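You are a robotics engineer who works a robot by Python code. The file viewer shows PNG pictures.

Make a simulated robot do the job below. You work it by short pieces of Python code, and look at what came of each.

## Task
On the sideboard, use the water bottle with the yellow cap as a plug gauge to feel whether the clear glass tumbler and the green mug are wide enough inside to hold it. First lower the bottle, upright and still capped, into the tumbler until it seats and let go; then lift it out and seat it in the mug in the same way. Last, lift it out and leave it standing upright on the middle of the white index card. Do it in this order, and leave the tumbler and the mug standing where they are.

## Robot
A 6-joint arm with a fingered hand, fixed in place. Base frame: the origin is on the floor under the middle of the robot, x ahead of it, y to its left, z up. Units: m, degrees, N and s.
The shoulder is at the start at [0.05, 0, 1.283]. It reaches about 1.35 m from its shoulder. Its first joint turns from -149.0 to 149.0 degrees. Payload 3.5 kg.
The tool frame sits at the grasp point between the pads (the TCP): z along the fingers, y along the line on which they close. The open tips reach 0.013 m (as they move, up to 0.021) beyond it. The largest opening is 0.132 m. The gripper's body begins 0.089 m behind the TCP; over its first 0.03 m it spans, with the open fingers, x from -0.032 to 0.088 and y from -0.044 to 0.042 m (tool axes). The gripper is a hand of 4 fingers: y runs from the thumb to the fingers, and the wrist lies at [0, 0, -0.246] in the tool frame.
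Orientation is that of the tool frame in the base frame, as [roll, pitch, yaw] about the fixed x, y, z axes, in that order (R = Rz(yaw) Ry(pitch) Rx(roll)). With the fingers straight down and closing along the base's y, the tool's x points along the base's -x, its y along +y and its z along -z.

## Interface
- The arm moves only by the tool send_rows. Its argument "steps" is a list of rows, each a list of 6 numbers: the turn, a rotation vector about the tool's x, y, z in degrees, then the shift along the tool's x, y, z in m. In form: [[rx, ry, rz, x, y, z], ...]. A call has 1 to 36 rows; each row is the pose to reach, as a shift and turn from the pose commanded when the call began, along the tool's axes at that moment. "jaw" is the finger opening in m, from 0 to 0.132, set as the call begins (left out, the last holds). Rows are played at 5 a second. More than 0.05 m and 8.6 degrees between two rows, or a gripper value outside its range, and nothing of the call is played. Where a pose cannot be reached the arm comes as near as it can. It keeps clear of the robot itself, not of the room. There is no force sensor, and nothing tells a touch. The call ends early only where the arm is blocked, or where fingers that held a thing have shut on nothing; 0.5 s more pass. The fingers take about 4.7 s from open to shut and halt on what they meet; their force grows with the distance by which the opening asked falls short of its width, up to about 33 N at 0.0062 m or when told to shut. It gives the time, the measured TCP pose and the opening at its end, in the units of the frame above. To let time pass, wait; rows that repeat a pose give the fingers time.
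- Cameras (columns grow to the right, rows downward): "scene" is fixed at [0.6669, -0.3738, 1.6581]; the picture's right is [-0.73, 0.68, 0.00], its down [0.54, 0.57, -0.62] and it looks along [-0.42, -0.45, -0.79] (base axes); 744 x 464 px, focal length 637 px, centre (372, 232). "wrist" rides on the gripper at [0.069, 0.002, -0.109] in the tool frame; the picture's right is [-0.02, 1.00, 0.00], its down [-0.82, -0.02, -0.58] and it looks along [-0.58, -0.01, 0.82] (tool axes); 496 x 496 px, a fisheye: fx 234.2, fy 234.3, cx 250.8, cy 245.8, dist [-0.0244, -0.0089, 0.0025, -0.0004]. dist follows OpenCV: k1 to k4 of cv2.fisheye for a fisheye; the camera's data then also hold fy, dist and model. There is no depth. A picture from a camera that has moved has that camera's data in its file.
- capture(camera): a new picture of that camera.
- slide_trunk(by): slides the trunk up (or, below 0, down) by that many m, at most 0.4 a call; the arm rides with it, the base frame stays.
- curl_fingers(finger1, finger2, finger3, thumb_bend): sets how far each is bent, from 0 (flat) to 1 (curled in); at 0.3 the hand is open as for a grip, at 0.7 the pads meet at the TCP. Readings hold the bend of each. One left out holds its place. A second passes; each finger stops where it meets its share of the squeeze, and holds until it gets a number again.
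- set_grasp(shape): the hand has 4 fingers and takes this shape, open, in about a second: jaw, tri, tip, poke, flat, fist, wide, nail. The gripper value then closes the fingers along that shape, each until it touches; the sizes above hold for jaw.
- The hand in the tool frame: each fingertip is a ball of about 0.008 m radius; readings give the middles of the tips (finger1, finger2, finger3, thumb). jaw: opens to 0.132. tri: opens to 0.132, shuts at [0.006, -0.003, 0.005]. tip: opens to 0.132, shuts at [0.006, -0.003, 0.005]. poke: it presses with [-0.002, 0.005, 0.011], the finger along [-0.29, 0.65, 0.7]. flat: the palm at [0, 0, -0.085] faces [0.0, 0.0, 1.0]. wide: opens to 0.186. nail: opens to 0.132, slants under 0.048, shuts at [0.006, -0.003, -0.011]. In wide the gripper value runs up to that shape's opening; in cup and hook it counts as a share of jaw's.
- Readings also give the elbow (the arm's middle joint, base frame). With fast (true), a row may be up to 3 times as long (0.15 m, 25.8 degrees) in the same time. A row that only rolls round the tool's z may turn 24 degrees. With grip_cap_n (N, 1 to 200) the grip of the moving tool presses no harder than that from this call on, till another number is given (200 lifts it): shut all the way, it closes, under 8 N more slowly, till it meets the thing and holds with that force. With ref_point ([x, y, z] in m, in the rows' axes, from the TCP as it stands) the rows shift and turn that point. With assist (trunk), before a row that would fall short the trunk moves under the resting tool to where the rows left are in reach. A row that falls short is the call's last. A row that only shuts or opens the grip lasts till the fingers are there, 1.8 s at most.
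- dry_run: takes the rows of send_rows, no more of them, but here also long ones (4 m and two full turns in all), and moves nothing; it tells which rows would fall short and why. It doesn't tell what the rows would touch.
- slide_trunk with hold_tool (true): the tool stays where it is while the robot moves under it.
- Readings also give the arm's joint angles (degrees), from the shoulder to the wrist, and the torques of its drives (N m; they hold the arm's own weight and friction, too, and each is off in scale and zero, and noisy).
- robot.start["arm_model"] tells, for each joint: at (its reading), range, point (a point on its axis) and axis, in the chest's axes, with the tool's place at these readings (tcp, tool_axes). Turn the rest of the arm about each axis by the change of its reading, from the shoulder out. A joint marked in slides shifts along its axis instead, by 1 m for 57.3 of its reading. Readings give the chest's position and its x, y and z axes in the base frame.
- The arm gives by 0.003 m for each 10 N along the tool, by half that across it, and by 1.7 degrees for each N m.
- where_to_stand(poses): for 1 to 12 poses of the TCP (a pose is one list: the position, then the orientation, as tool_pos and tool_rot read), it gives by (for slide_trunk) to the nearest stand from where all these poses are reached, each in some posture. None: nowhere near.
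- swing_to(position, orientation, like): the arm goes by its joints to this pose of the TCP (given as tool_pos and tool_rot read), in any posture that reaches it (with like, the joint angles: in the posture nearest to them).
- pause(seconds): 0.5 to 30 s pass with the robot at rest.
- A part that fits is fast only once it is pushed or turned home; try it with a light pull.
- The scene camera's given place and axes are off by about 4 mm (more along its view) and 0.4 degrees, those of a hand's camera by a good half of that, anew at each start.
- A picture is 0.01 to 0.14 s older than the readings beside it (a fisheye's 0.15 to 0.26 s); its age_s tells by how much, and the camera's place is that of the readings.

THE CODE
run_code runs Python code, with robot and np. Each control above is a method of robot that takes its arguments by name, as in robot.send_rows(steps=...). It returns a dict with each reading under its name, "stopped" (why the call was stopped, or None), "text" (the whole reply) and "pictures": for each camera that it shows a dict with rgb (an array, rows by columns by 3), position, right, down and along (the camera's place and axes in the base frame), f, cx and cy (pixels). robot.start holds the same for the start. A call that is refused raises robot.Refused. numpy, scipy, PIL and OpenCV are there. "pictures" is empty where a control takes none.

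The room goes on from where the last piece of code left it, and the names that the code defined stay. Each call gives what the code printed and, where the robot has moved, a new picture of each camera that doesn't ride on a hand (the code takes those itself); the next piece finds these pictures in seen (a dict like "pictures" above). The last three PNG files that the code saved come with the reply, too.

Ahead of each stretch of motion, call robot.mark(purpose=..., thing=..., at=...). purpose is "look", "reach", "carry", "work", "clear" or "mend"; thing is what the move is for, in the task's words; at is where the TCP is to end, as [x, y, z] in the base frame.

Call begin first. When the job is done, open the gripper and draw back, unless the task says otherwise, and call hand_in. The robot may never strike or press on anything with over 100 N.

Request:
begin()

```text
The code runs in /workdir/runs/start0.
clock: 0.0
tool_pos: [-0.1057, -0.6455, 1.0368]
tool_rot: [-180.0, 0.0, 179.9]
opening: 0.1317
shape: jaw
bend: [0.3, 0.3, 0.3, 0.3]
fingertips: [[0.0178, 0.0745, 0.0051], [-0.0185, 0.0748, 0.005], [-0.0177, -0.0738, 0.0054], [0.0178, -0.074, 0.0048]]
joint angles: [103.6, 0.0, 5.3, 5.3, 0.0, -90.0, 166.4]
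joint torques: [-0.05, 0.05, -0.26, -0.09, -0.03, 0.02, 0.01]
elbow: [-0.083, -0.5493, 1.2829]
trunk travel left (down, up): [-0.948, 0.022]
chest position: [0.0001, 0.0001, 1.2835]
chest axes: [[1.0, 0.0004, 0.0], [-0.0004, 1.0, 0.0], [0.0, 0.0, 1.0]]
at 0 s; pictures: scene
```

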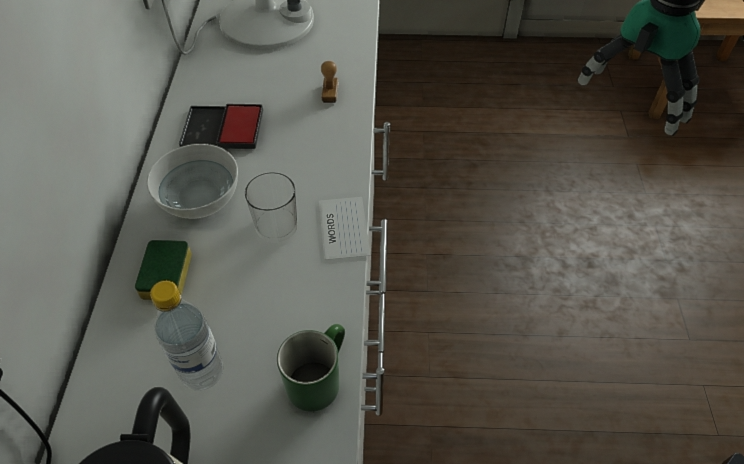

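```python
import numpy as np, cv2
from PIL import Image
s=robot.start
for k,v in s.items():
    if k not in('pictures','text'): print(k,v)
p=s['pictures']['scene']
print({k:v for k,v in p.items() if k!='rgb'})
Image.fromarray(p['rgb']).resize((744*2,464*2),Image.BICUBIC).save('s0.png')
w=robot.capture(camera='wrist')
pw=w['pictures']['wrist']
print({k:v for k,v in pw.items() if k!='rgb'})
Image.fromarray(pw['rgb']).resize((992,992),Image.BICUBIC).save('w0.png')
```

```text
stopped None
clock 0.0
tool_pos [-0.1057, -0.6455, 1.0368]
tool_rot [-180.0, 0.0, 179.9]
opening 0.1317
shape jaw
bend [0.3, 0.3, 0.3, 0.3]
fingertips [[0.0178, 0.0745, 0.0051], [-0.0185, 0.0748, 0.005], [-0.0177, -0.0738, 0.0054], [0.0178, -0.074, 0.0048]]
joint angles [103.6, 0.0, 5.3, 5.3, 0.0, -90.0, 166.4]
joint torques [-0.05, 0.05, -0.26, -0.09, -0.03, 0.02, 0.01]
elbow [-0.083, -0.5493, 1.2829]
trunk travel left (down, up) [-0.948, 0.022]
chest position [0.0001, 0.0001, 1.2835]
chest axes [[1.0, 0.0004, 0.0], [-0.0004, 1.0, 0.0], [0.0, 0.0, 1.0]]
arm_model {'at': [103.56, 0.01, 5.28, 5.28, 0.0, -90.0, 166.41], 'range': [[-147.0, 147.0], [0.0, 0.0], [0.0, 18.0], [0.0, 18.0], [-164.0, 164.0], [-115.0, 115.0], [-172.0, 172.0]], 'point': [[0.05, 0.0, -0.11], [0.05, 0.0, 0.0], [-0.056, -0.4396, 0.0], [-0.0823, -0.5487, 0.0], [-0.0823, -0.5487, 0.0], [-0.1058, -0.6459, 0.0], [-0.1058, -0.6459, -0.065]], 'axis': [[0.0, 0.0, -1.0], [0.0, 0.0, 0.0], [-0.2345, -0.9721, 0.0], [-0.2345, -0.9721, 0.0], [-0.2345, -0.9721, 0.0], [-0.9721, 0.2345, 0.0001], [0.0, 0.0001, -1.0]], 'slides': [False, False, True, True, False, False, False], 'tcp': [-0.1058, -0.6459, -0.2463], 'tool_axes': [[-1.0, -0.0005, 0.0], [-0.0005, 1.0, 0.0001], [0.0, 0.0001, -1.0]]}
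{'position': array([ 0.6669, -0.3738,  1.6581]), 'right': array([-0.729 ,  0.6845,  0.    ]), 'down': array([ 0.5388,  0.5738, -0.6167]), 'along': array([-0.4222, -0.4496, -0.7872]), 'f': 637.4, 'cx': 372.0, 'cy': 232.0, 'age_s': 0.034}
{'position': array([-0.1742, -0.6448,  1.146 ]), 'right': array([2.440e-02, 9.997e-01, 8.000e-04]), 'down': array([ 0.8166, -0.0203,  0.5769]), 'along': array([ 0.5768, -0.0134, -0.8168]), 'f': 234.2, 'cx': 250.8, 'cy': 245.8, 'fy': 234.3, 'dist': array([-0.0244, -0.0089,  0.0025, -0.0004]), 'model': 'fisheye', 'age_s': 0.198}
at 0 s; pictures: s0.png, w0.png
```

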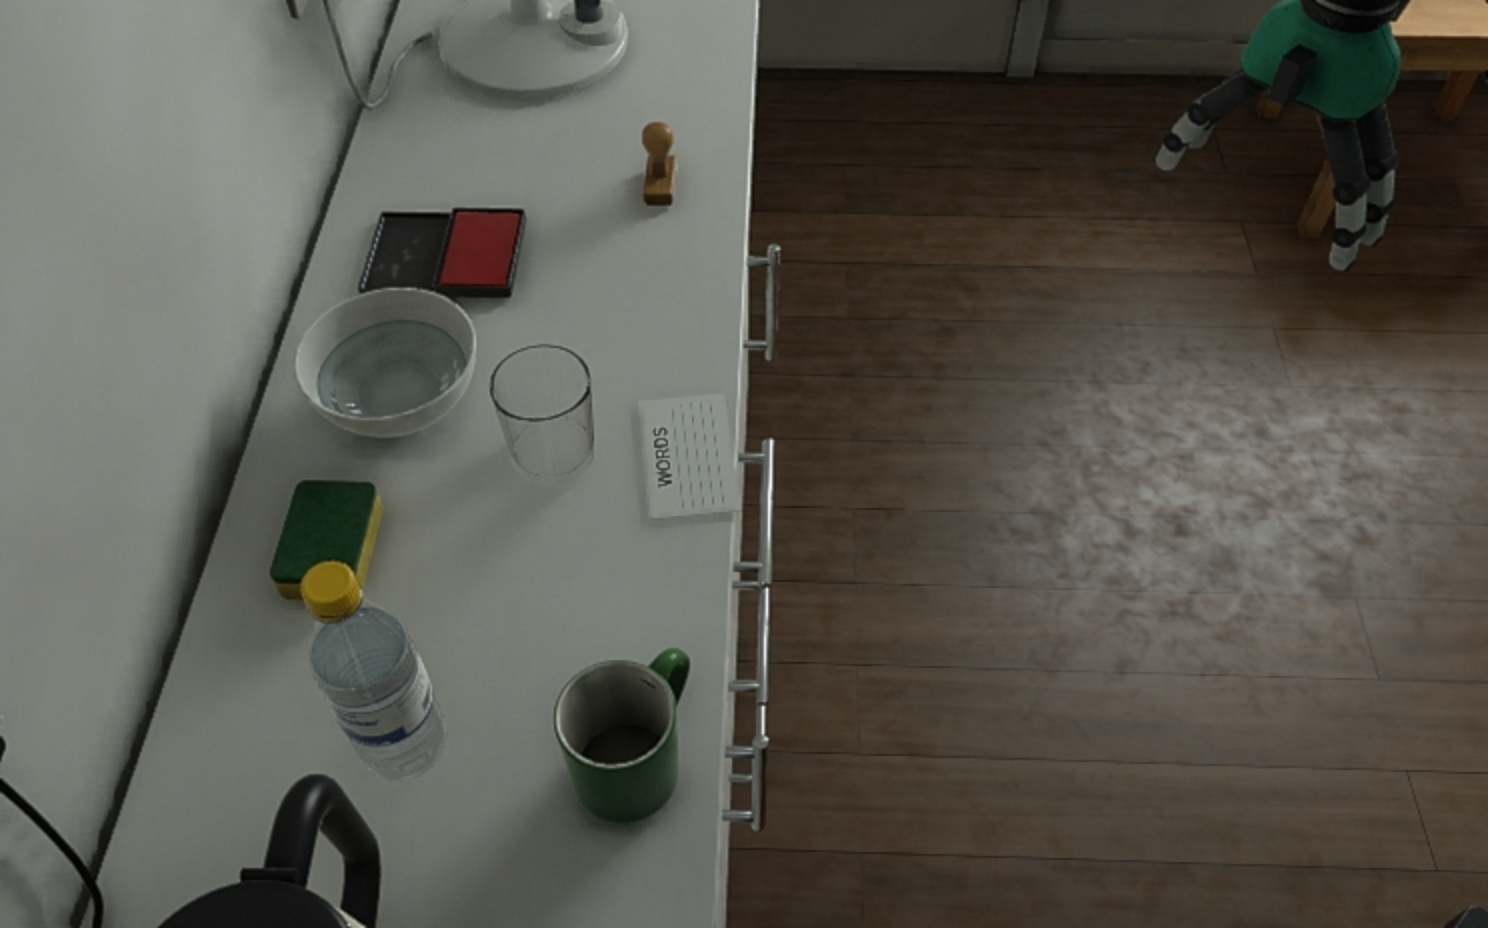

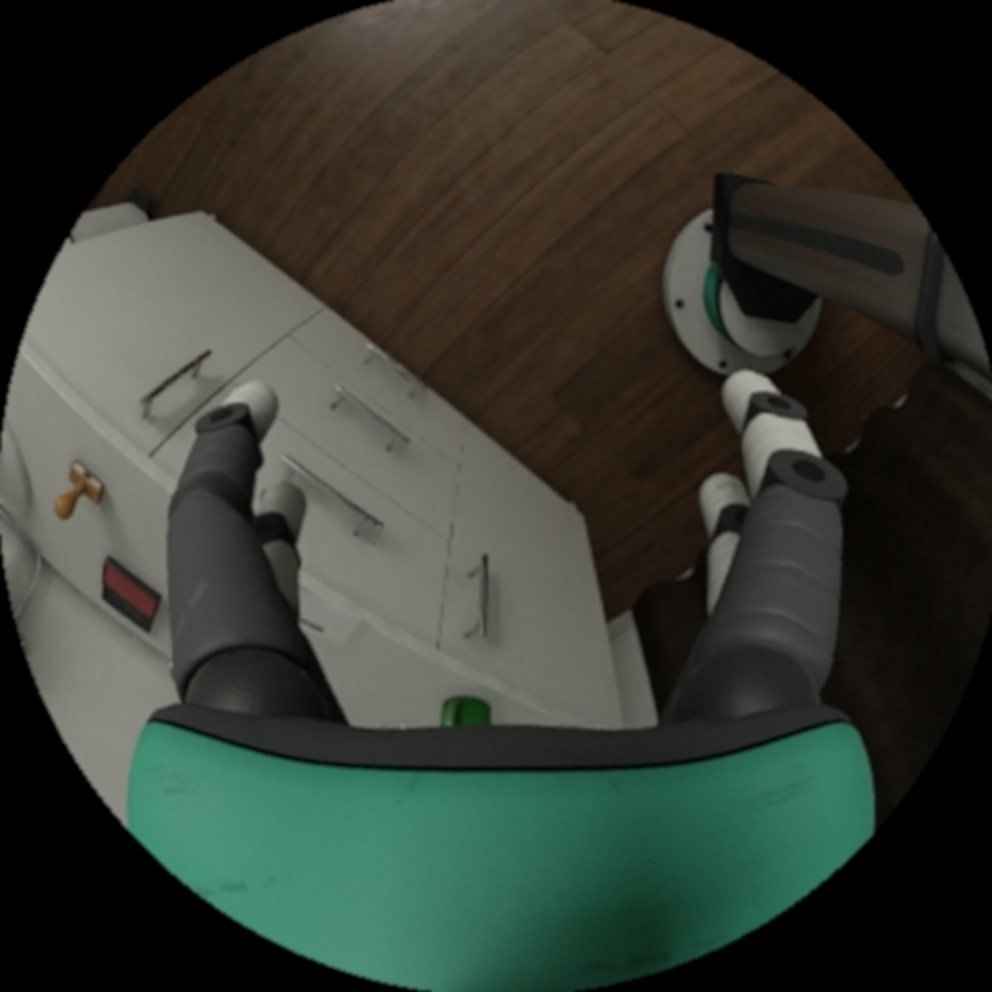

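```python
from scipy.spatial.transform import Rotation as Rot
def ray(p,u,v):
    if p.get('model')=='fisheye':
        K=np.array([[p['f'],0,p['cx']],[0,p['fy'],p['cy']],[0,0,1]])
        x=(u-p['cx'])/p['f'];y=(v-p['cy'])/p['fy']; td=np.hypot(x,y);k=p['dist'];t=td
        for _ in range(30):
            t=td/(1+k[0]*t**2+k[1]*t**4+k[2]*t**6+k[3]*t**8)
        d=np.array([x/td*np.sin(t),y/td*np.sin(t),np.cos(t)])
    else:
        d=np.array([(u-p['cx'])/p['f'],(v-p['cy'])/p['f'],1])
    d=d[0]*np.array(p['right'])+d[1]*np.array(p['down'])+d[2]*np.array(p['along'])
    return np.array(p['position']),d/np.linalg.norm(d)
def proj(p,X):
    X=np.atleast_2d(X)-np.array(p['position'])
    x=X@np.array(p['right']);y=X@np.array(p['down']);z=X@np.array(p['along'])
    if p.get('model')=='fisheye':
        r=np.hypot(x,y);t=np.arctan2(r,z);k=p['dist']
        td=t*(1+k[0]*t**2+k[1]*t**4+k[2]*t**6+k[3]*t**8)
        return np.c_[p['cx']+p['f']*td*x/r,p['cy']+p['fy']*td*y/r]
    return np.c_[p['cx']+p['f']*x/z,p['cy']+p['f']*y/z]
def onz(p,u,v,z):
    o,d=ray(p,u,v);return o+d*(z-o[2])/d[2]
def tri(rs):
    A=np.zeros((3,3));b=np.zeros(3)
    for o,d in rs:
        M=np.eye(3)-np.outer(d,d);A+=M;b+=M@o
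    X=np.linalg.solve(A,b)
    return X,[np.linalg.norm(np.cross(X-o,d)) for o,d in rs]
def crop(p,x0,y0,x1,y1,s,name,curves=(),gain=1,grid=10):
    im=p['rgb'][y0:y1,x0:x1].astype(np.float32)
    if gain=='auto':
        lo,hi=np.percentile(im,[1,99.5]);im=(im-lo)/(hi-lo)*255
    else: im=im*gain
    im=cv2.resize(np.clip(im,0,255).astype(np.uint8),None,fx=s,fy=s,interpolation=cv2.INTER_CUBIC)
    for c in curves:
        for u,v in c:
            cv2.circle(im,(int(round((u-x0+.5)*s-.5)),int(round((v-y0+.5)*s-.5))),1,(255,0,0),-1)
    if grid:
        for u in range((x0+grid-1)//grid*grid,x1,grid):
            U=int((u-x0+.5)*s);cv2.line(im,(U,0),(U,8),(255,255,0));cv2.putText(im,str(u),(U-12,20),0,0.38,(255,255,0))
        for v in range((y0+grid-1)//grid*grid,y1,grid):
            V=int((v-y0+.5)*s);cv2.line(im,(0,V),(8,V),(255,255,0));cv2.putText(im,str(v),(10,V+4),0,0.38,(255,255,0))
    Image.fromarray(im).save(name)
P0=p;W0=pw
crop(P0,170,50,400,280,5,'a.png',gain=1.4)
crop(W0,10,160,270,380,5,'b.png',gain=1.4)
crop(P0,130,260,400,430,5,'c.png',gain=1.4)
```

```text
at 0 s; pictures: a.png, b.png, c.png
```

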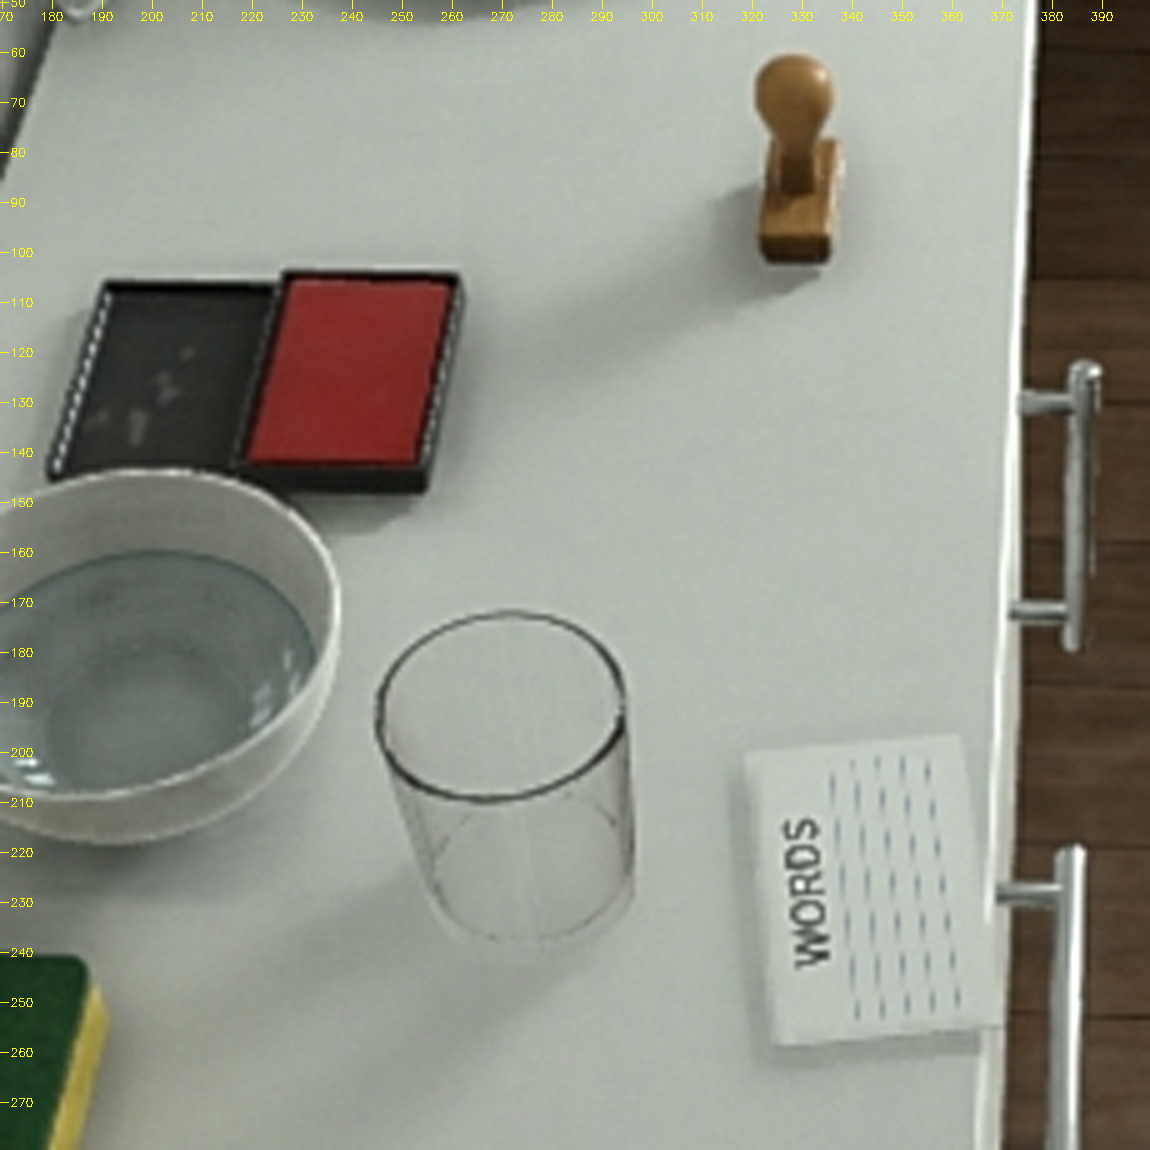

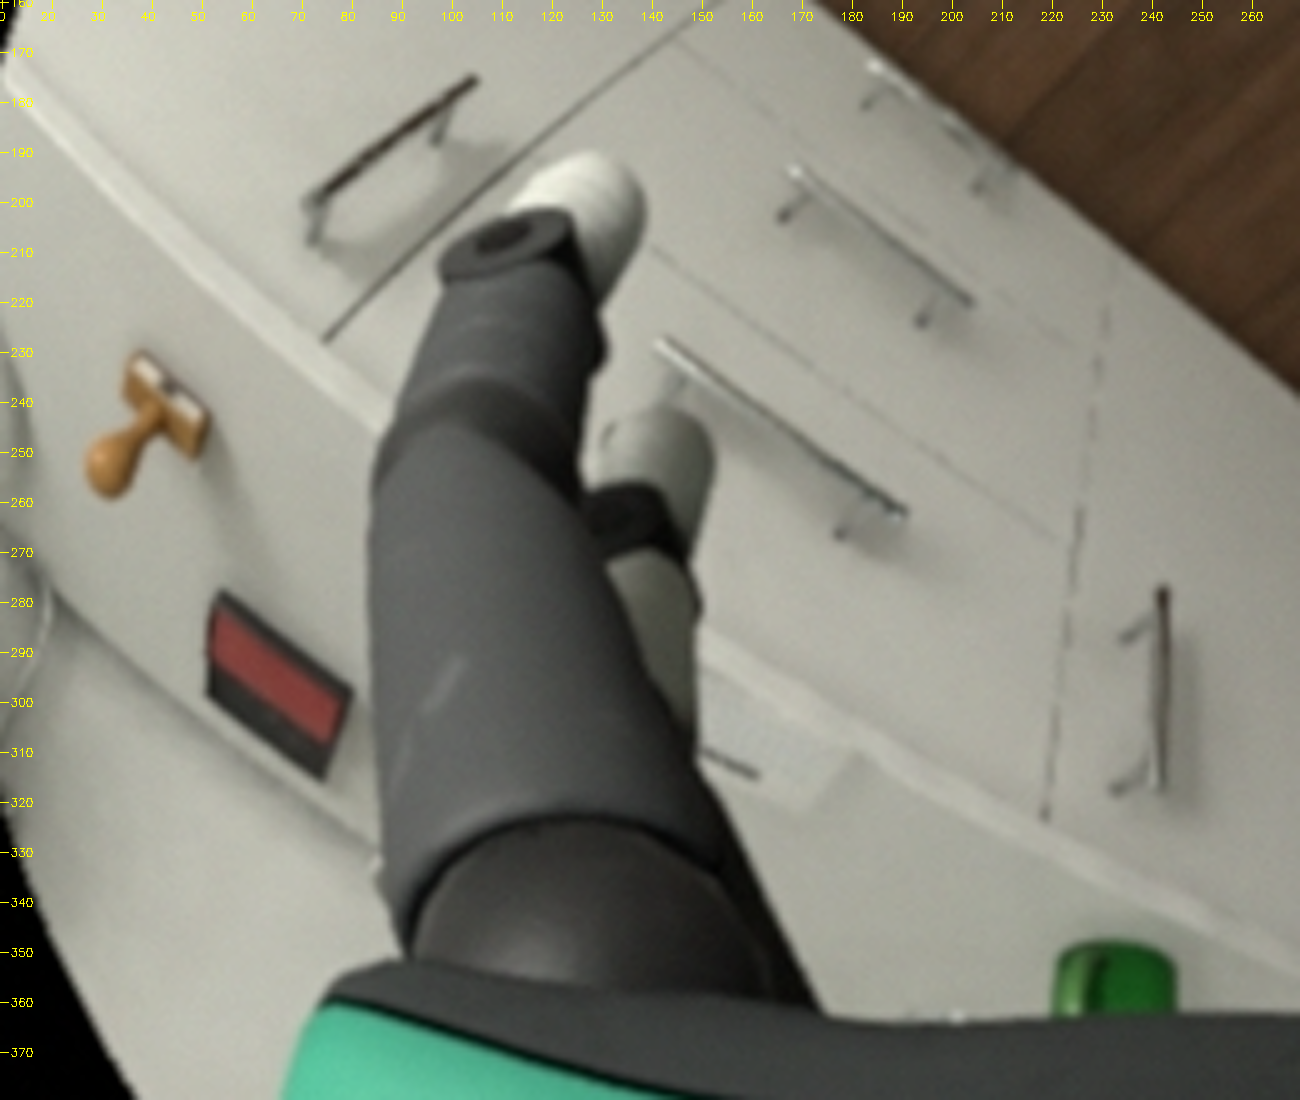

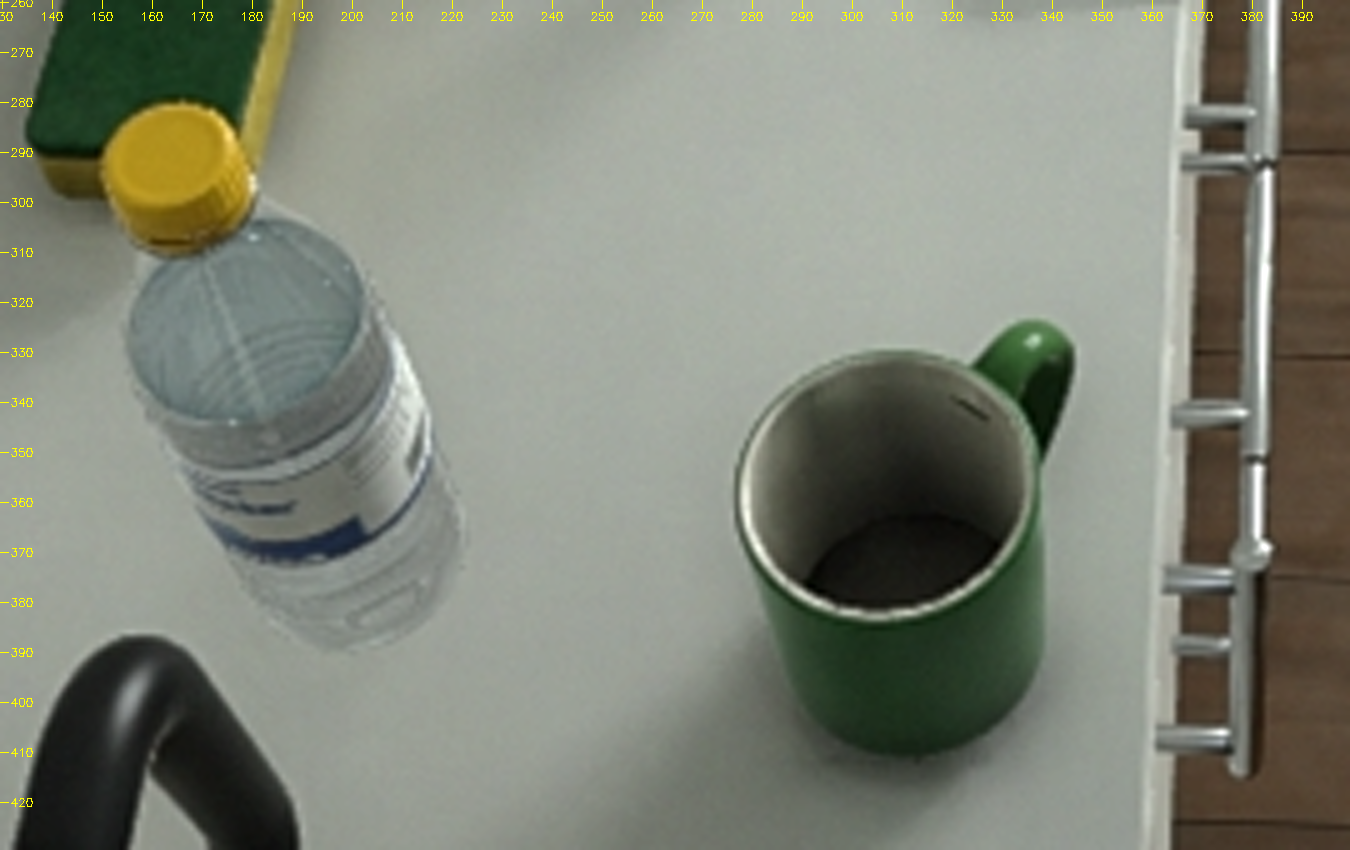

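```python
pairs={'knob':((328.5,68.5),(31.8,253)),
'pad near bottom':((255,148),(80,297.5)),
'pad red near':((253,142),(77.5,300.5)),
'pad red far':((260,106.5),(53.5,281)),
'card near-left':((325,258.5),(172,322)),
'card near-right':((370,254.5),(181.5,309)),
'door handle top':((387,124),(72.5,200.5)),
'drawer handle far':((384,219.5),(141.5,228)),
'door2 top':((380.5,370),(241,317)),
}
for k,(a,b) in pairs.items():
    X,e=tri([ray(P0,*a),ray(W0,*b)]);print(k,X.round(4),np.round(e,4))
def R_of(rpy): return Rot.from_euler('xyz',rpy,degrees=True).as_matrix()
R=R_of(s['tool_rot']);print(proj(P0,np.array(s['tool_pos'])+np.array(s['fingertips'])@R.T))
crop(P0,560,0,744,150,6,'a.png',[proj(P0,np.array(s['tool_pos'])+np.array(s['fingertips'])@R.T)],gain=1.6)
```

```text
knob [ 0.0325 -1.1718  0.8675] [0.008 0.008]
pad near bottom [ 0.2369 -1.1509  0.807 ] [0.0057 0.0057]
pad red near [ 0.2368 -1.1541  0.8199] [0.006 0.006]
pad red far [ 0.1683 -1.2232  0.819 ] [0.0082 0.0082]
card near-left [ 0.3054 -0.8663  0.8057] [0.006 0.006]
card near-right [ 0.246  -0.823   0.8069] [0.0042 0.0042]
door handle top [-0.0322 -1.0686  0.7514] [0.0081 0.0081]
drawer handle far [ 0.1002 -0.9373  0.6711] [0.006 0.006]
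door2 top [ 0.3537 -0.6862  0.7437] [0.0015 0.0015]
[[679.17191257 125.72120476]
 [665.83728617 137.79539441]
 [578.80913224  87.98529693]
 [592.47522136  77.41668271]]
at 0 s; pictures: a.png
```

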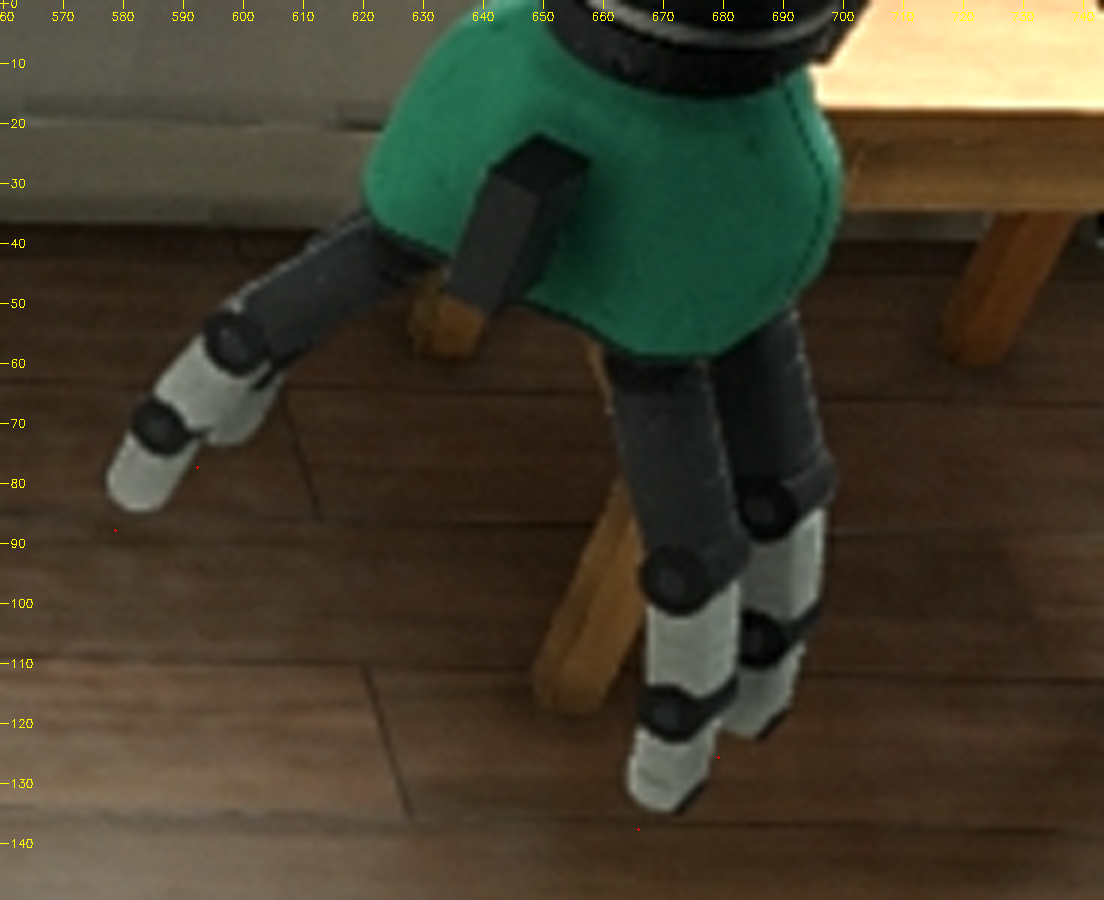

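```python
from scipy.optimize import least_squares
def cap(cam,n=6):
    ps=[robot.capture(camera=cam) for _ in range(n)]
    p=dict(ps[-1]['pictures'][cam]); p['rgb']=np.mean([q['pictures'][cam]['rgb'].astype(np.float32) for q in ps],0)
    p['rd']={k:v for k,v in ps[-1].items() if k not in('pictures',)}
    return p,ps
P0,ps=cap('scene');print(np.abs(ps[0]['pictures']['scene']['rgb'].astype(float)-ps[1]['pictures']['scene']['rgb']).mean(), P0['rd'])
W0,ps=cap('wrist')
tipsW=np.array(s['tool_pos'])+np.array(s['fingertips'])@R.T
print(proj(W0,tipsW))
crop(W0,90,170,430,290,4,'a.png',[proj(W0,tipsW)],gain=1.4)
crop(P0,235,160,310,250,12,'b.png',gain='auto',grid=5)
crop(P0,140,270,235,400,9,'c.png',gain='auto',grid=5)
```

```text
0.7991682502162897 {'stopped': None, 'text': 'taken', 'taken': ''}
[[377.49141654 201.95403293]
 [364.86946731 251.44775798]
 [142.39698843 254.30534678]
 [127.03536344 207.13273407]]
at 0 s; pictures: a.png, b.png, c.png
```

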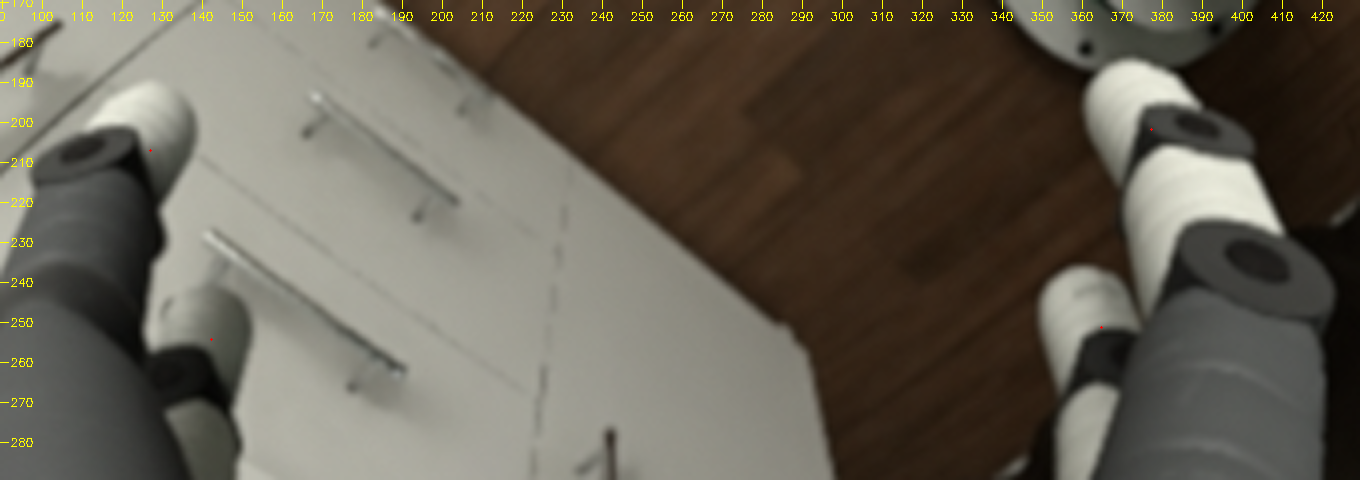

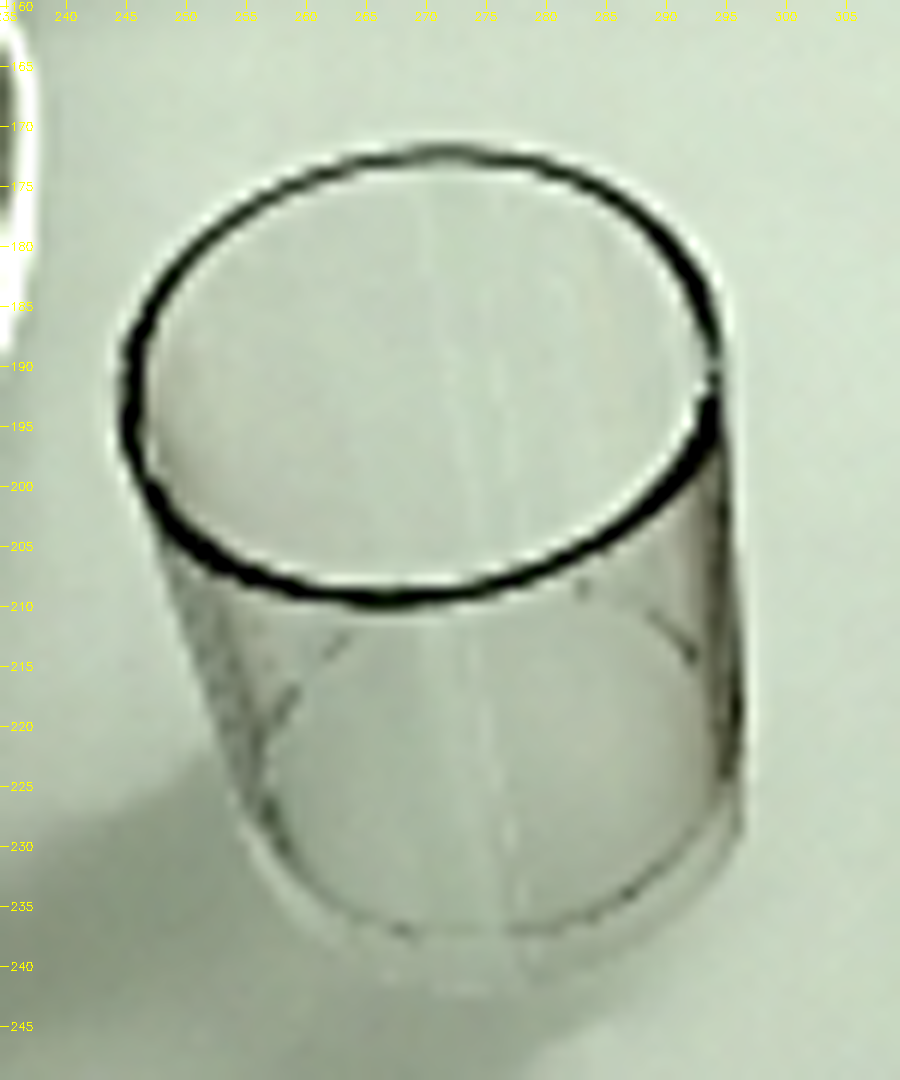

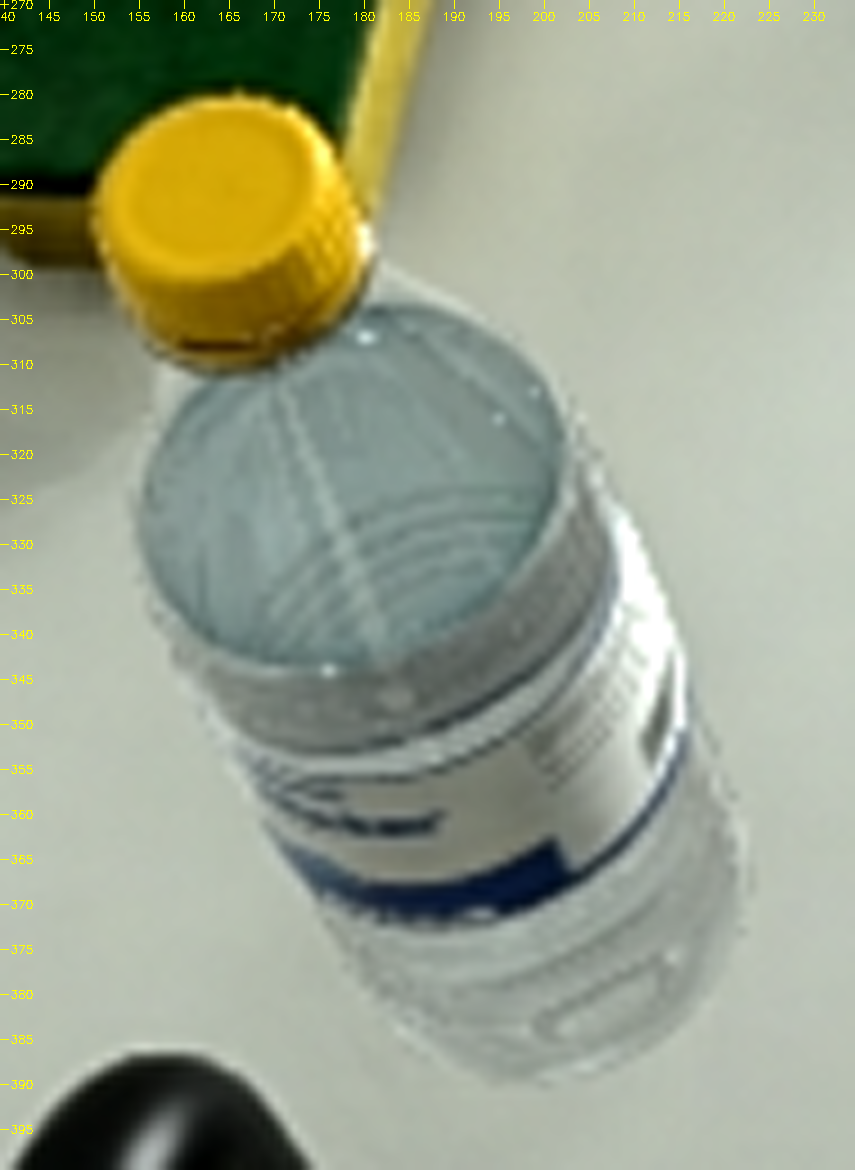

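```python
def corr(p,c):
    q=dict(p);M=np.c_[p['right'],p['down'],p['along']];U,_,Vt=np.linalg.svd(M);M=U@Vt
    M2=M@Rot.from_rotvec(np.radians(c[:3])).as_matrix()
    q['right'],q['down'],q['along']=M2.T;q['position']=np.array(p['position'])+M@(np.array(c[3:6])/1000);return q
tipS=np.array([[684.3,117.3],[670.0,129],[582.8,79.3],[596.8,68.6]])
tipW=np.array([[373.8,197.3],[360.5,247.5],[140.7,252.3],[125.6,203]])
def res(x):
    a=corr(P0,x[:6]);b=corr(W0,x[6:12])
    r=[x[:6]/[.4,.4,.4,4,4,6],x[6:12]/[.25,.25,.25,2.2,2.2,3]]
    r.append((proj(a,tipsW)-tipS).ravel()/0.7);r.append((proj(b,tipsW)-tipW).ravel()/1.0)
    for k,(u,v) in pairs.items():
        X,e=tri([ray(a,*u),ray(b,*v)]);r.append((proj(a,X)[0]-u)/0.7);r.append((proj(b,X)[0]-v)/0.7)
    return np.concatenate(r)
sol=least_squares(res,np.zeros(12),loss='soft_l1');cS,cW=sol.x[:6],sol.x[6:];print(sol.x.round(2),sol.fun.round(1))
A=corr(P0,cS);B=corr(W0,cW)
for k,(a,b) in pairs.items():
    X,e=tri([ray(A,*a),ray(B,*b)]);print(k,X.round(4),np.round(e,4))
def circ(c,r,z,n=72):
    t=np.linspace(0,2*np.pi,n,endpoint=False);return np.c_[c[0]+r*np.cos(t),c[1]+r*np.sin(t),np.full(n,z)]
def cres(p,pts,c,r,z):
    X=np.array([onz(p,u,v,z) for u,v in pts]);return (np.hypot(X[:,0]-c[0],X[:,1]-c[1])-r)*1000
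def fromcrop(pts,x0,y0,s): return np.array(pts)/s+[x0-.5,y0-.5]
t_rim=fromcrop([(450,152),(300,183),(180,275),(131,400),(155,500),(250,577),(380,599),(520,575),(650,505),(712,410),(690,270),(600,187)],235,160,12)
t_in=fromcrop([(270,812),(300,880),(405,933),(540,930),(630,892),(725,780),(690,652),(340,645),(285,705)],235,160,12)
t_bot=fromcrop([(255,850),(320,940),(470,992),(600,970),(700,900),(742,830)],235,160,12)
m_rim=fromcrop([(893,349),(800,385),(736,490),(770,585),(880,625),(990,580),(1040,470),(1000,385)],130,260,5)
m_bot=fromcrop([(805,700),(850,742),(910,755),(980,733),(1030,680)],130,260,5)
b_cap=fromcrop([(225,96),(140,130),(97,205),(130,262),(195,281),(280,252),(328,180),(295,115)],140,270,9)
b_wat=fromcrop([(400,303),(500,345),(565,450),(520,580),(420,652),(300,675),(190,630),(137,520),(170,425)],140,270,9)
b_lab=fromcrop([(300,885),(380,922),(470,925),(570,885),(640,825),(685,740)],140,270,9)
b_bot=fromcrop([(400,1020),(460,1070),(540,1088),(630,1065),(700,1005),(745,930)],140,270,9)
for ZT in(0.80,0.81):
    f=least_squares(lambda x:np.r_[cres(A,t_rim,x[:2],x[2],x[3]),cres(A,t_bot,x[:2],x[4],ZT),cres(A,t_in,x[:2],x[5],x[6])],[.3,-1,.04,.9,.035,.03,.81]);print('tumb',f.x.round(4),f.fun.std())
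    f=least_squares(lambda x:np.r_[cres(A,m_rim,x[:2],x[2],x[3]),cres(A,m_bot,x[:2],x[4],ZT+.002)],[.45,-.75,.04,.9,.035]);print('mug',f.x.round(4),f.fun.std())
    f=least_squares(lambda x:np.r_[cres(A,b_cap,x[:2],x[2],x[3]),cres(A,b_bot,x[:2],x[4],ZT+.005),cres(A,b_wat,x[:2],x[5],x[6]),cres(A,b_lab,x[:2],x[4],x[7])],[.55,-.85,.015,.97,.03,.03,.92,.85]);print('bot',f.x.round(4),f.fun.std())
    cc=np.array([onz(A,u,v,ZT) for u,v in[(318.7,200),(361.7,196.5),(370,254.5),(325,258.5)]]);print(cc.mean(0),np.linalg.norm(cc-np.roll(cc,1,0),axis=1))
```

```text
[-0.68 -0.16 -0.06 -1.25  0.95  2.07 -0.03 -0.01  0.02  1.97  2.5  -1.24] [-1.7 -0.4 -0.1 -0.3  0.2  0.3 -0.1 -0.1  0.1  0.9  1.1 -0.4 -0.8 -0.2
  0.4  0.4  0.1 -0.3 -0.2 -0.2 -0.2  0.5  1.1  0.   0.  -1.9  0.   0.5
 -0.  -0.1  0.1 -0.  -0.3 -0.9  0.5 -0.2 -0.3 -0.8  0.4 -0.2  0.1  0.2
 -0.1  0.   0.9  1.2 -0.8  0.3  0.2  0.3 -0.2  0.1  0.2  0.6 -0.5  0.1
  0.4  0.6 -0.5  0.1 -0.6 -0.5  0.4 -0.1]
knob [ 0.0395 -1.1739  0.859 ] [0.0002 0.0002]
pad near bottom [ 0.2458 -1.1518  0.7996] [0.0013 0.0013]
pad red near [ 0.2456 -1.1549  0.8127] [0.0011 0.0011]
pad red far [ 0.1765 -1.2248  0.8109] [0.0003 0.0003]
card near-left [ 0.3157 -0.8649  0.7999] [0.0017 0.0017]
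card near-right [ 0.2564 -0.8216  0.8005] [0.0004 0.0004]
door handle top [-0.0257 -1.073   0.7381] [0.001 0.001]
drawer handle far [ 0.1093 -0.939   0.6581] [0.001 0.001]
door2 top [ 0.3645 -0.6831  0.7385] [0.0008 0.0008]
tumb [ 0.3311 -0.9757  0.0391  0.8902  0.0354  0.0323  0.8077] 0.4994358217809306
mug [ 0.473  -0.7092  0.0395  0.8956  0.0361] 0.490412253962122
bot [ 0.5745 -0.8369  0.0144  1.0183  0.0315  0.0297  0.9397  0.8628] 0.6626834778909367
[ 0.24864055 -0.89580402  0.8       ] [0.12658415 0.07593587 0.12639511 0.07413842]
tumb [ 0.335  -0.9687  0.0386  0.8992  0.035   0.0319  0.8176] 0.4936005207074152
mug [ 0.4753 -0.7053  0.039   0.9045  0.0357] 0.484668961641383
bot [ 0.5756 -0.8315  0.0143  1.0258  0.0311  0.0293  0.9481  0.8722] 0.6548953286669856
[ 0.25353379 -0.88971957  0.81      ] [0.12510516 0.07504865 0.12491833 0.07327221]
at 0 s; pictures: none, as the robot has not moved
```

```python
ZT=0.80
SH=np.array([0.05,0.0])
def pose(az,r,z,tilt,roll=0):
    a=np.radians(az);t=np.radians(tilt);u=np.array([np.cos(a),np.sin(a),0]);up=np.array([0,0,1.])
    zt=u*np.cos(t)-up*np.sin(t);xt=u*np.sin(t)+up*np.cos(t)
    Rm=np.c_[xt,np.cross(zt,xt),zt]@Rot.from_euler('z',roll,degrees=True).as_matrix()
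    return np.r_[SH+r*u[:2],z],Rm
def cyl(xy):
    d=np.array(xy[:2])-SH;return np.degrees(np.arctan2(d[1],d[0])),np.linalg.norm(d)
cmd=[np.array(s['tool_pos']),R_of(s['tool_rot'])]
def rows(ps,base=None):
    p0,R0=base or cmd
    return [list(map(float,np.r_[np.degrees(Rot.from_matrix(R0.T@Rm).as_rotvec()),R0.T@(p-p0)])) for p,Rm in ps]
az0,r0=cyl(cmd[0]);print(az0,r0,rows([pose(az0,r0,1.0368,90,76.5)]))
for n,xy in dict(b=(.5745,-.8369),t=(.3311,-.9757),m=(.473,-.7092),c=(.2486,-.8958)).items(): print(n,cyl(xy))
from scipy.interpolate import PchipInterpolator
K=np.array([[az0,r0,1.0368,90,76.5],[-73,0.76,1.03,42,15],[-57.9,0.888,0.975,20,0],[-57.9,0.988,0.935,20,0]])
sp=PchipInterpolator([0,14,24,30],K)
ps=[pose(*sp(i)) for i in range(1,31)]
print(robot.dry_run(steps=rows(ps))['text'])
# finger geometry
def intool(u,v,xpl):
    o,d=ray(A,u,v);o=R.T@(o-cmd[0]);d=R.T@d;return (o+d*(xpl-o[0])/d[0]).round(4)
for uv in[(670.5,118),(672,96),(586,70.5),(599,56.5)]:print(intool(*uv,-0.028))
for uv in[(668,57),(626,39)]:print(intool(*uv,-0.018))
```

```text
-103.56117885531975 0.6640126053020379 [[-3.605013166973091e-15, 8.154762718708717e-16, -0.03882114468025944, 2.77555333414805e-17, -4.8442593433792943e-20, 5.932506699109112e-36]]
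b (np.float64(-57.92390179467061), np.float64(0.987674976902827))
t (np.float64(-73.92826385849503), np.float64(1.0153854932979887))
m (np.float64(-59.18617600666193), np.float64(0.825768514778809))
c (np.float64(-77.49963901924318), np.float64(0.9175508705243541))
would fall short: row 2, 3, 4, 5, 6, 7, 8, 9, 10, 11, 12, 13, 14, 15, 16, 17, 18, 19, 20, 21, 22, 23, 24, 25, 26, 27, 28, 29, 30 (row 2: the arm can't take that pose from this posture; short by 0.007 m and 2.0 degrees; no clear posture reaches the last pose from here; with assist the robot looks for a place from which the rows are in reach)
fingertips at the last pose, as now bent (base frame): [[0.519, -0.885, 0.95], [0.512, -0.874, 0.917], [0.637, -0.795, 0.917], [0.644, -0.806, 0.95]]
[-0.028   0.0707 -0.0194]
[-0.028   0.0597 -0.0513]
[-0.028  -0.0686 -0.0192]
[-0.028  -0.0564 -0.0508]
[-0.018   0.0304 -0.093 ]
[-0.018  -0.0321 -0.0881]
at 0 s; pictures: scene
```

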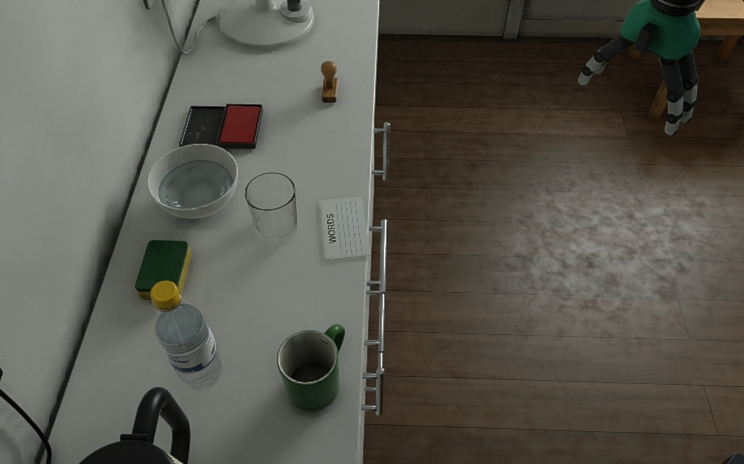

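```python
print(sp(1),sp(2),sp(3))
def dr(ps): 
    r=robot.dry_run(steps=rows(ps));return r['text'].split('\n')[0]
print('down',dr([pose(az0,r0,1.0368-0.01*i,90,76.5) for i in range(1,31)]))
print('up',dr([pose(az0,r0,1.0368+0.005*i,90,76.5) for i in range(1,10)]))
L=0.2463
def wp(az,rw,zw,tilt,roll): return pose(az,rw+L*np.cos(np.radians(tilt)),zw-L*np.sin(np.radians(tilt)),tilt,roll)
print('pitch',dr([wp(az0,r0,1.2831,90-3*i,76.5) for i in range(1,25)]))
print('pitch+roll+az',dr([wp(az0+2*i,r0,1.2831,90-3*i,76.5-3*i) for i in range(1,25)]))
def rpy(Rm): return list(map(float,Rot.from_matrix(Rm).as_euler('xyz',degrees=True)))
def pl(pr): return list(map(float,pr[0]))+rpy(pr[1])
print(robot.where_to_stand(poses=[pl(pose(*K[3]))]))
print(robot.where_to_stand(poses=[pl(pose(*K[2])),pl(pose(*K[3]))]))
print(robot.where_to_stand(poses=[pl(pose(-57.9,0.988,1.05,20)),pl(pose(*K[3]))]))
```

```text
[-101.01219378    0.66773165    1.03676297   85.90171986   70.50513389] [-98.51669143   0.67208535   1.03665259  81.89865795  64.69203282] [-96.07537974   0.6770357    1.03646995  77.99276774  59.07687126]
down would fall short: row 1, 2, 3, 4, 5, 6, 7, 8, 9, 10, 11, 12, 13, 14, 15, 16, 17, 18, 19, 20, 21, 22, 23, 24, 25, 26, 27, 28, 29, 30 (row 1: the arm can't take that pose from this posture; short by 0.01 m and 0.0 degrees; the last pose is in reach with the trunk moved by -0.3 m; with assist the robot looks for a place from which the rows are in reach)
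up would fall short: row 1, 2, 3, 4, 5, 6, 7, 8, 9 (row 1: the arm can't take that pose from this posture; short by 0.005 m and 0.0 degrees; no clear posture reaches the last pose from here; with assist the robot looks for a place from which the rows are in reach)
pitch every row is in reach
pitch+roll+az every row is in reach
{'stopped': None, 'text': 'by: None', 'by': None, 'pictures': {}}
{'stopped': None, 'text': 'by: None', 'by': None, 'pictures': {}}
{'stopped': None, 'text': 'by: None', 'by': None, 'pictures': {}}
at 0 s; pictures: scene
```

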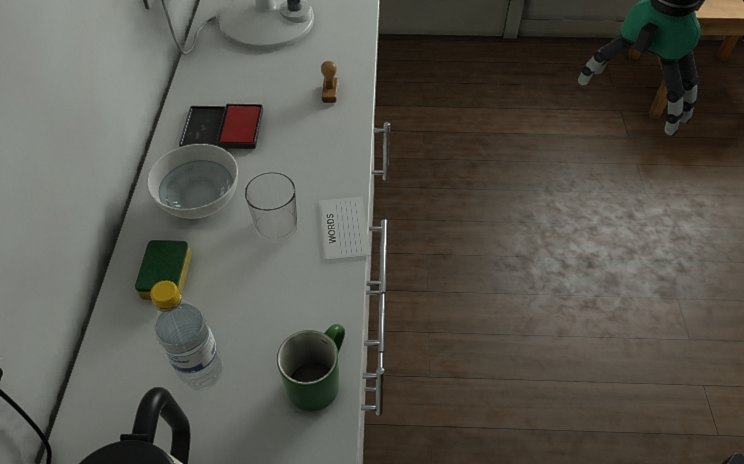

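```python
def prof(n,a=3):
    v=np.minimum(1,np.minimum(np.arange(1,n+1),np.arange(n,0,-1))/a);return np.cumsum(v)/v.sum()
st=dict(q=np.array([az0,r0,90,76.5]),zw=1.2831)
def qpose(q): return wp(q[0],q[1],st['zw'],q[2],q[3])
def show(r):
    st['rd']={k:v for k,v in r.items() if k!='pictures'}
    for k in('stopped','clock','tool_pos','tool_rot','opening','bend','fingertips','joint angles','joint torques','chest position'):print(k,r.get(k))
def goq(q1,n,a=3,**kw):
    q0=st['q'];q1=np.array(q1,float)
    rw=rows([qpose(q0+(q1-q0)*f) for f in prof(n,a)],qpose(q0))
    r=robot.send_rows(steps=rw,**kw);st['q']=q1;print('aim',qpose(q1)[0].round(4),np.round(rpy(qpose(q1)[1]),2));show(r);return r
V={}
def snap(n):
    w,_=cap('wrist',4);sc,_=cap('scene',4);V[n]=dict(w=w,s=sc,rd=st.get('rd'))
    crop(w,0,0,496,400,2.5,'w.png',gain=1.3,grid=50);return w,sc
V['0']=dict(w=W0,s=P0,rd={k:v for k,v in s.items() if k!='pictures'})
qA=[-70,0.675,50,0]
robot.mark(purpose='reach',thing='water bottle with the yellow cap',at=[0.5745,-0.8369,0.935])
r=goq(qA,18,jaw=0.10)
w,sc=snap('A')
```

```text
aim [ 0.335  -0.7831  1.0944] [-180.  -40.  -70.]
stopped None
clock 4.2
tool_pos [0.3362, -0.784, 1.0939]
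tool_rot [179.9, -40.1, -69.6]
opening 0.0988
bend [0.4, 0.4, 0.4, 0.41]
fingertips [[0.018, 0.0581, 0.0055], [-0.0178, 0.0575, 0.0052], [-0.0177, -0.0585, 0.0053], [0.0183, -0.0579, 0.0053]]
joint angles [69.9, 0.0, 5.6, 5.6, 0.1, -49.9, 89.7]
joint torques [0.51, 0.07, -0.15, -0.38, 0.12, 0.66, 0.0]
chest position [0.0002, 0.0001, 1.2835]
at 4 s; pictures: scene, w.png
```

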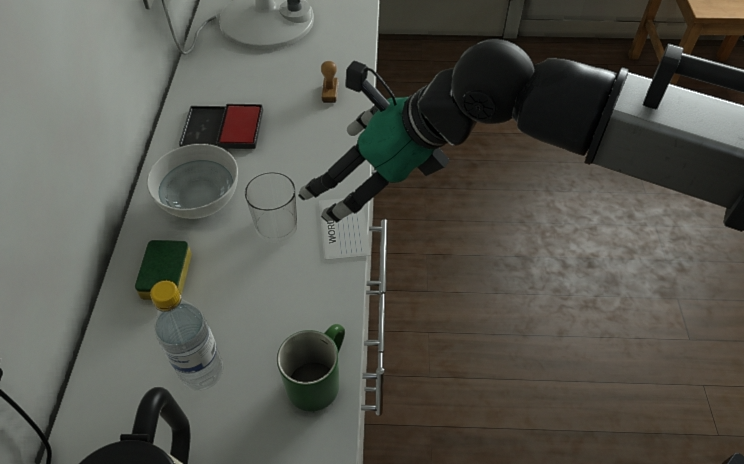

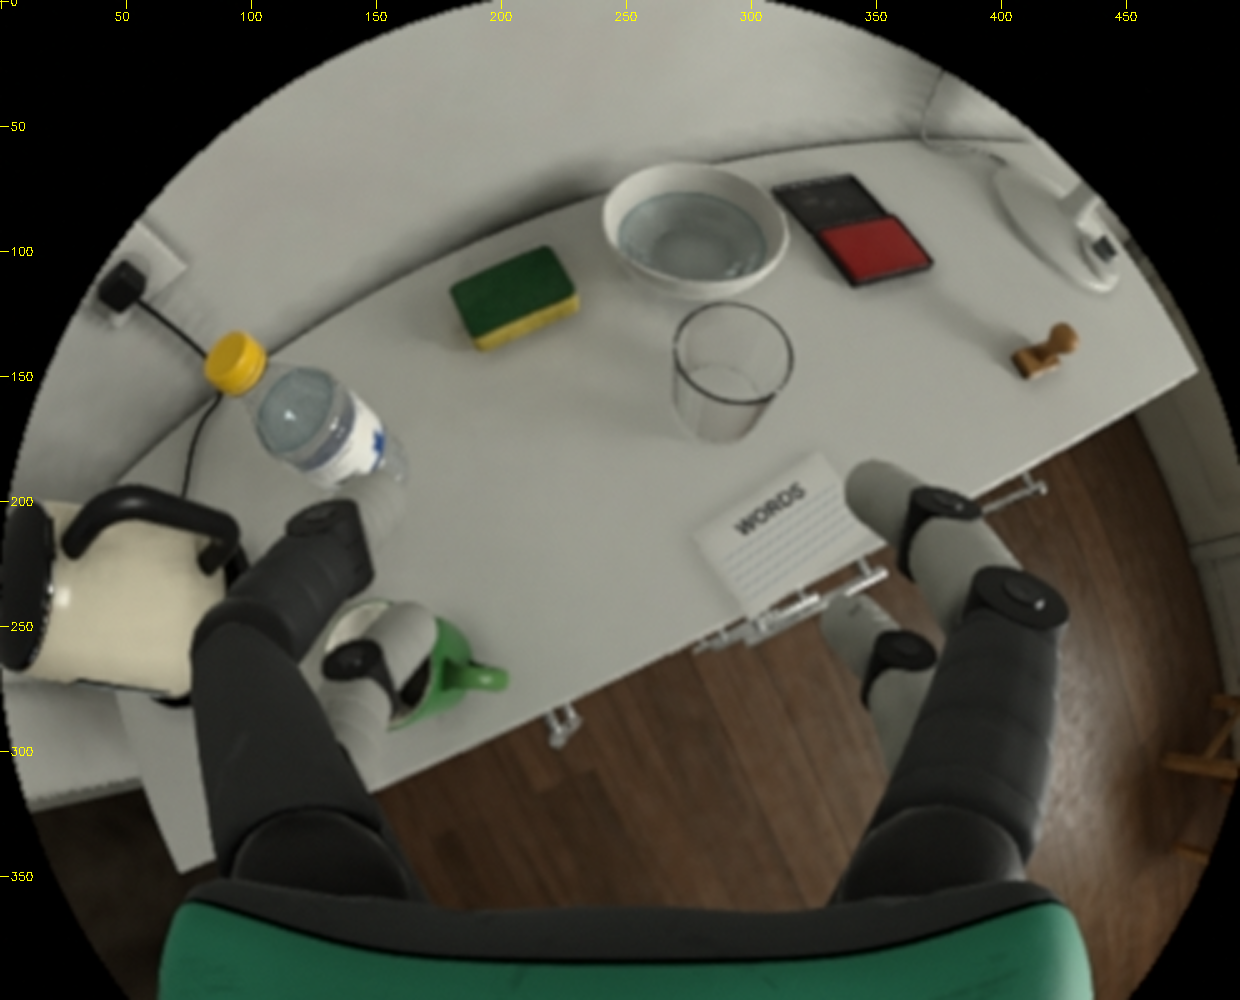

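```python
wc=corr(w,cW)
cur=[proj(wc,circ((.3311,-.9757),.0391,.8902)),proj(wc,circ((.473,-.7092),.0395,.8956)),proj(wc,circ((.5745,-.8369),.0144,1.0183,30)),proj(wc,circ((.5745,-.8369),.0297,.9397))]
crop(w,10,120,210,300,6,'a.png',cur,gain=1.4)
crop(w,170,60,440,260,5,'b.png',cur,gain=1.4)
def tips(rd): return np.array(rd['tool_pos'])+np.array(rd['fingertips'])@R_of(rd['tool_rot']).T
crop(sc,280,50,460,240,6,'c.png',[proj(corr(sc,cS),tips(st['rd']))],gain=1.5)
```

```text
at 4 s; pictures: a.png, b.png, c.png
```

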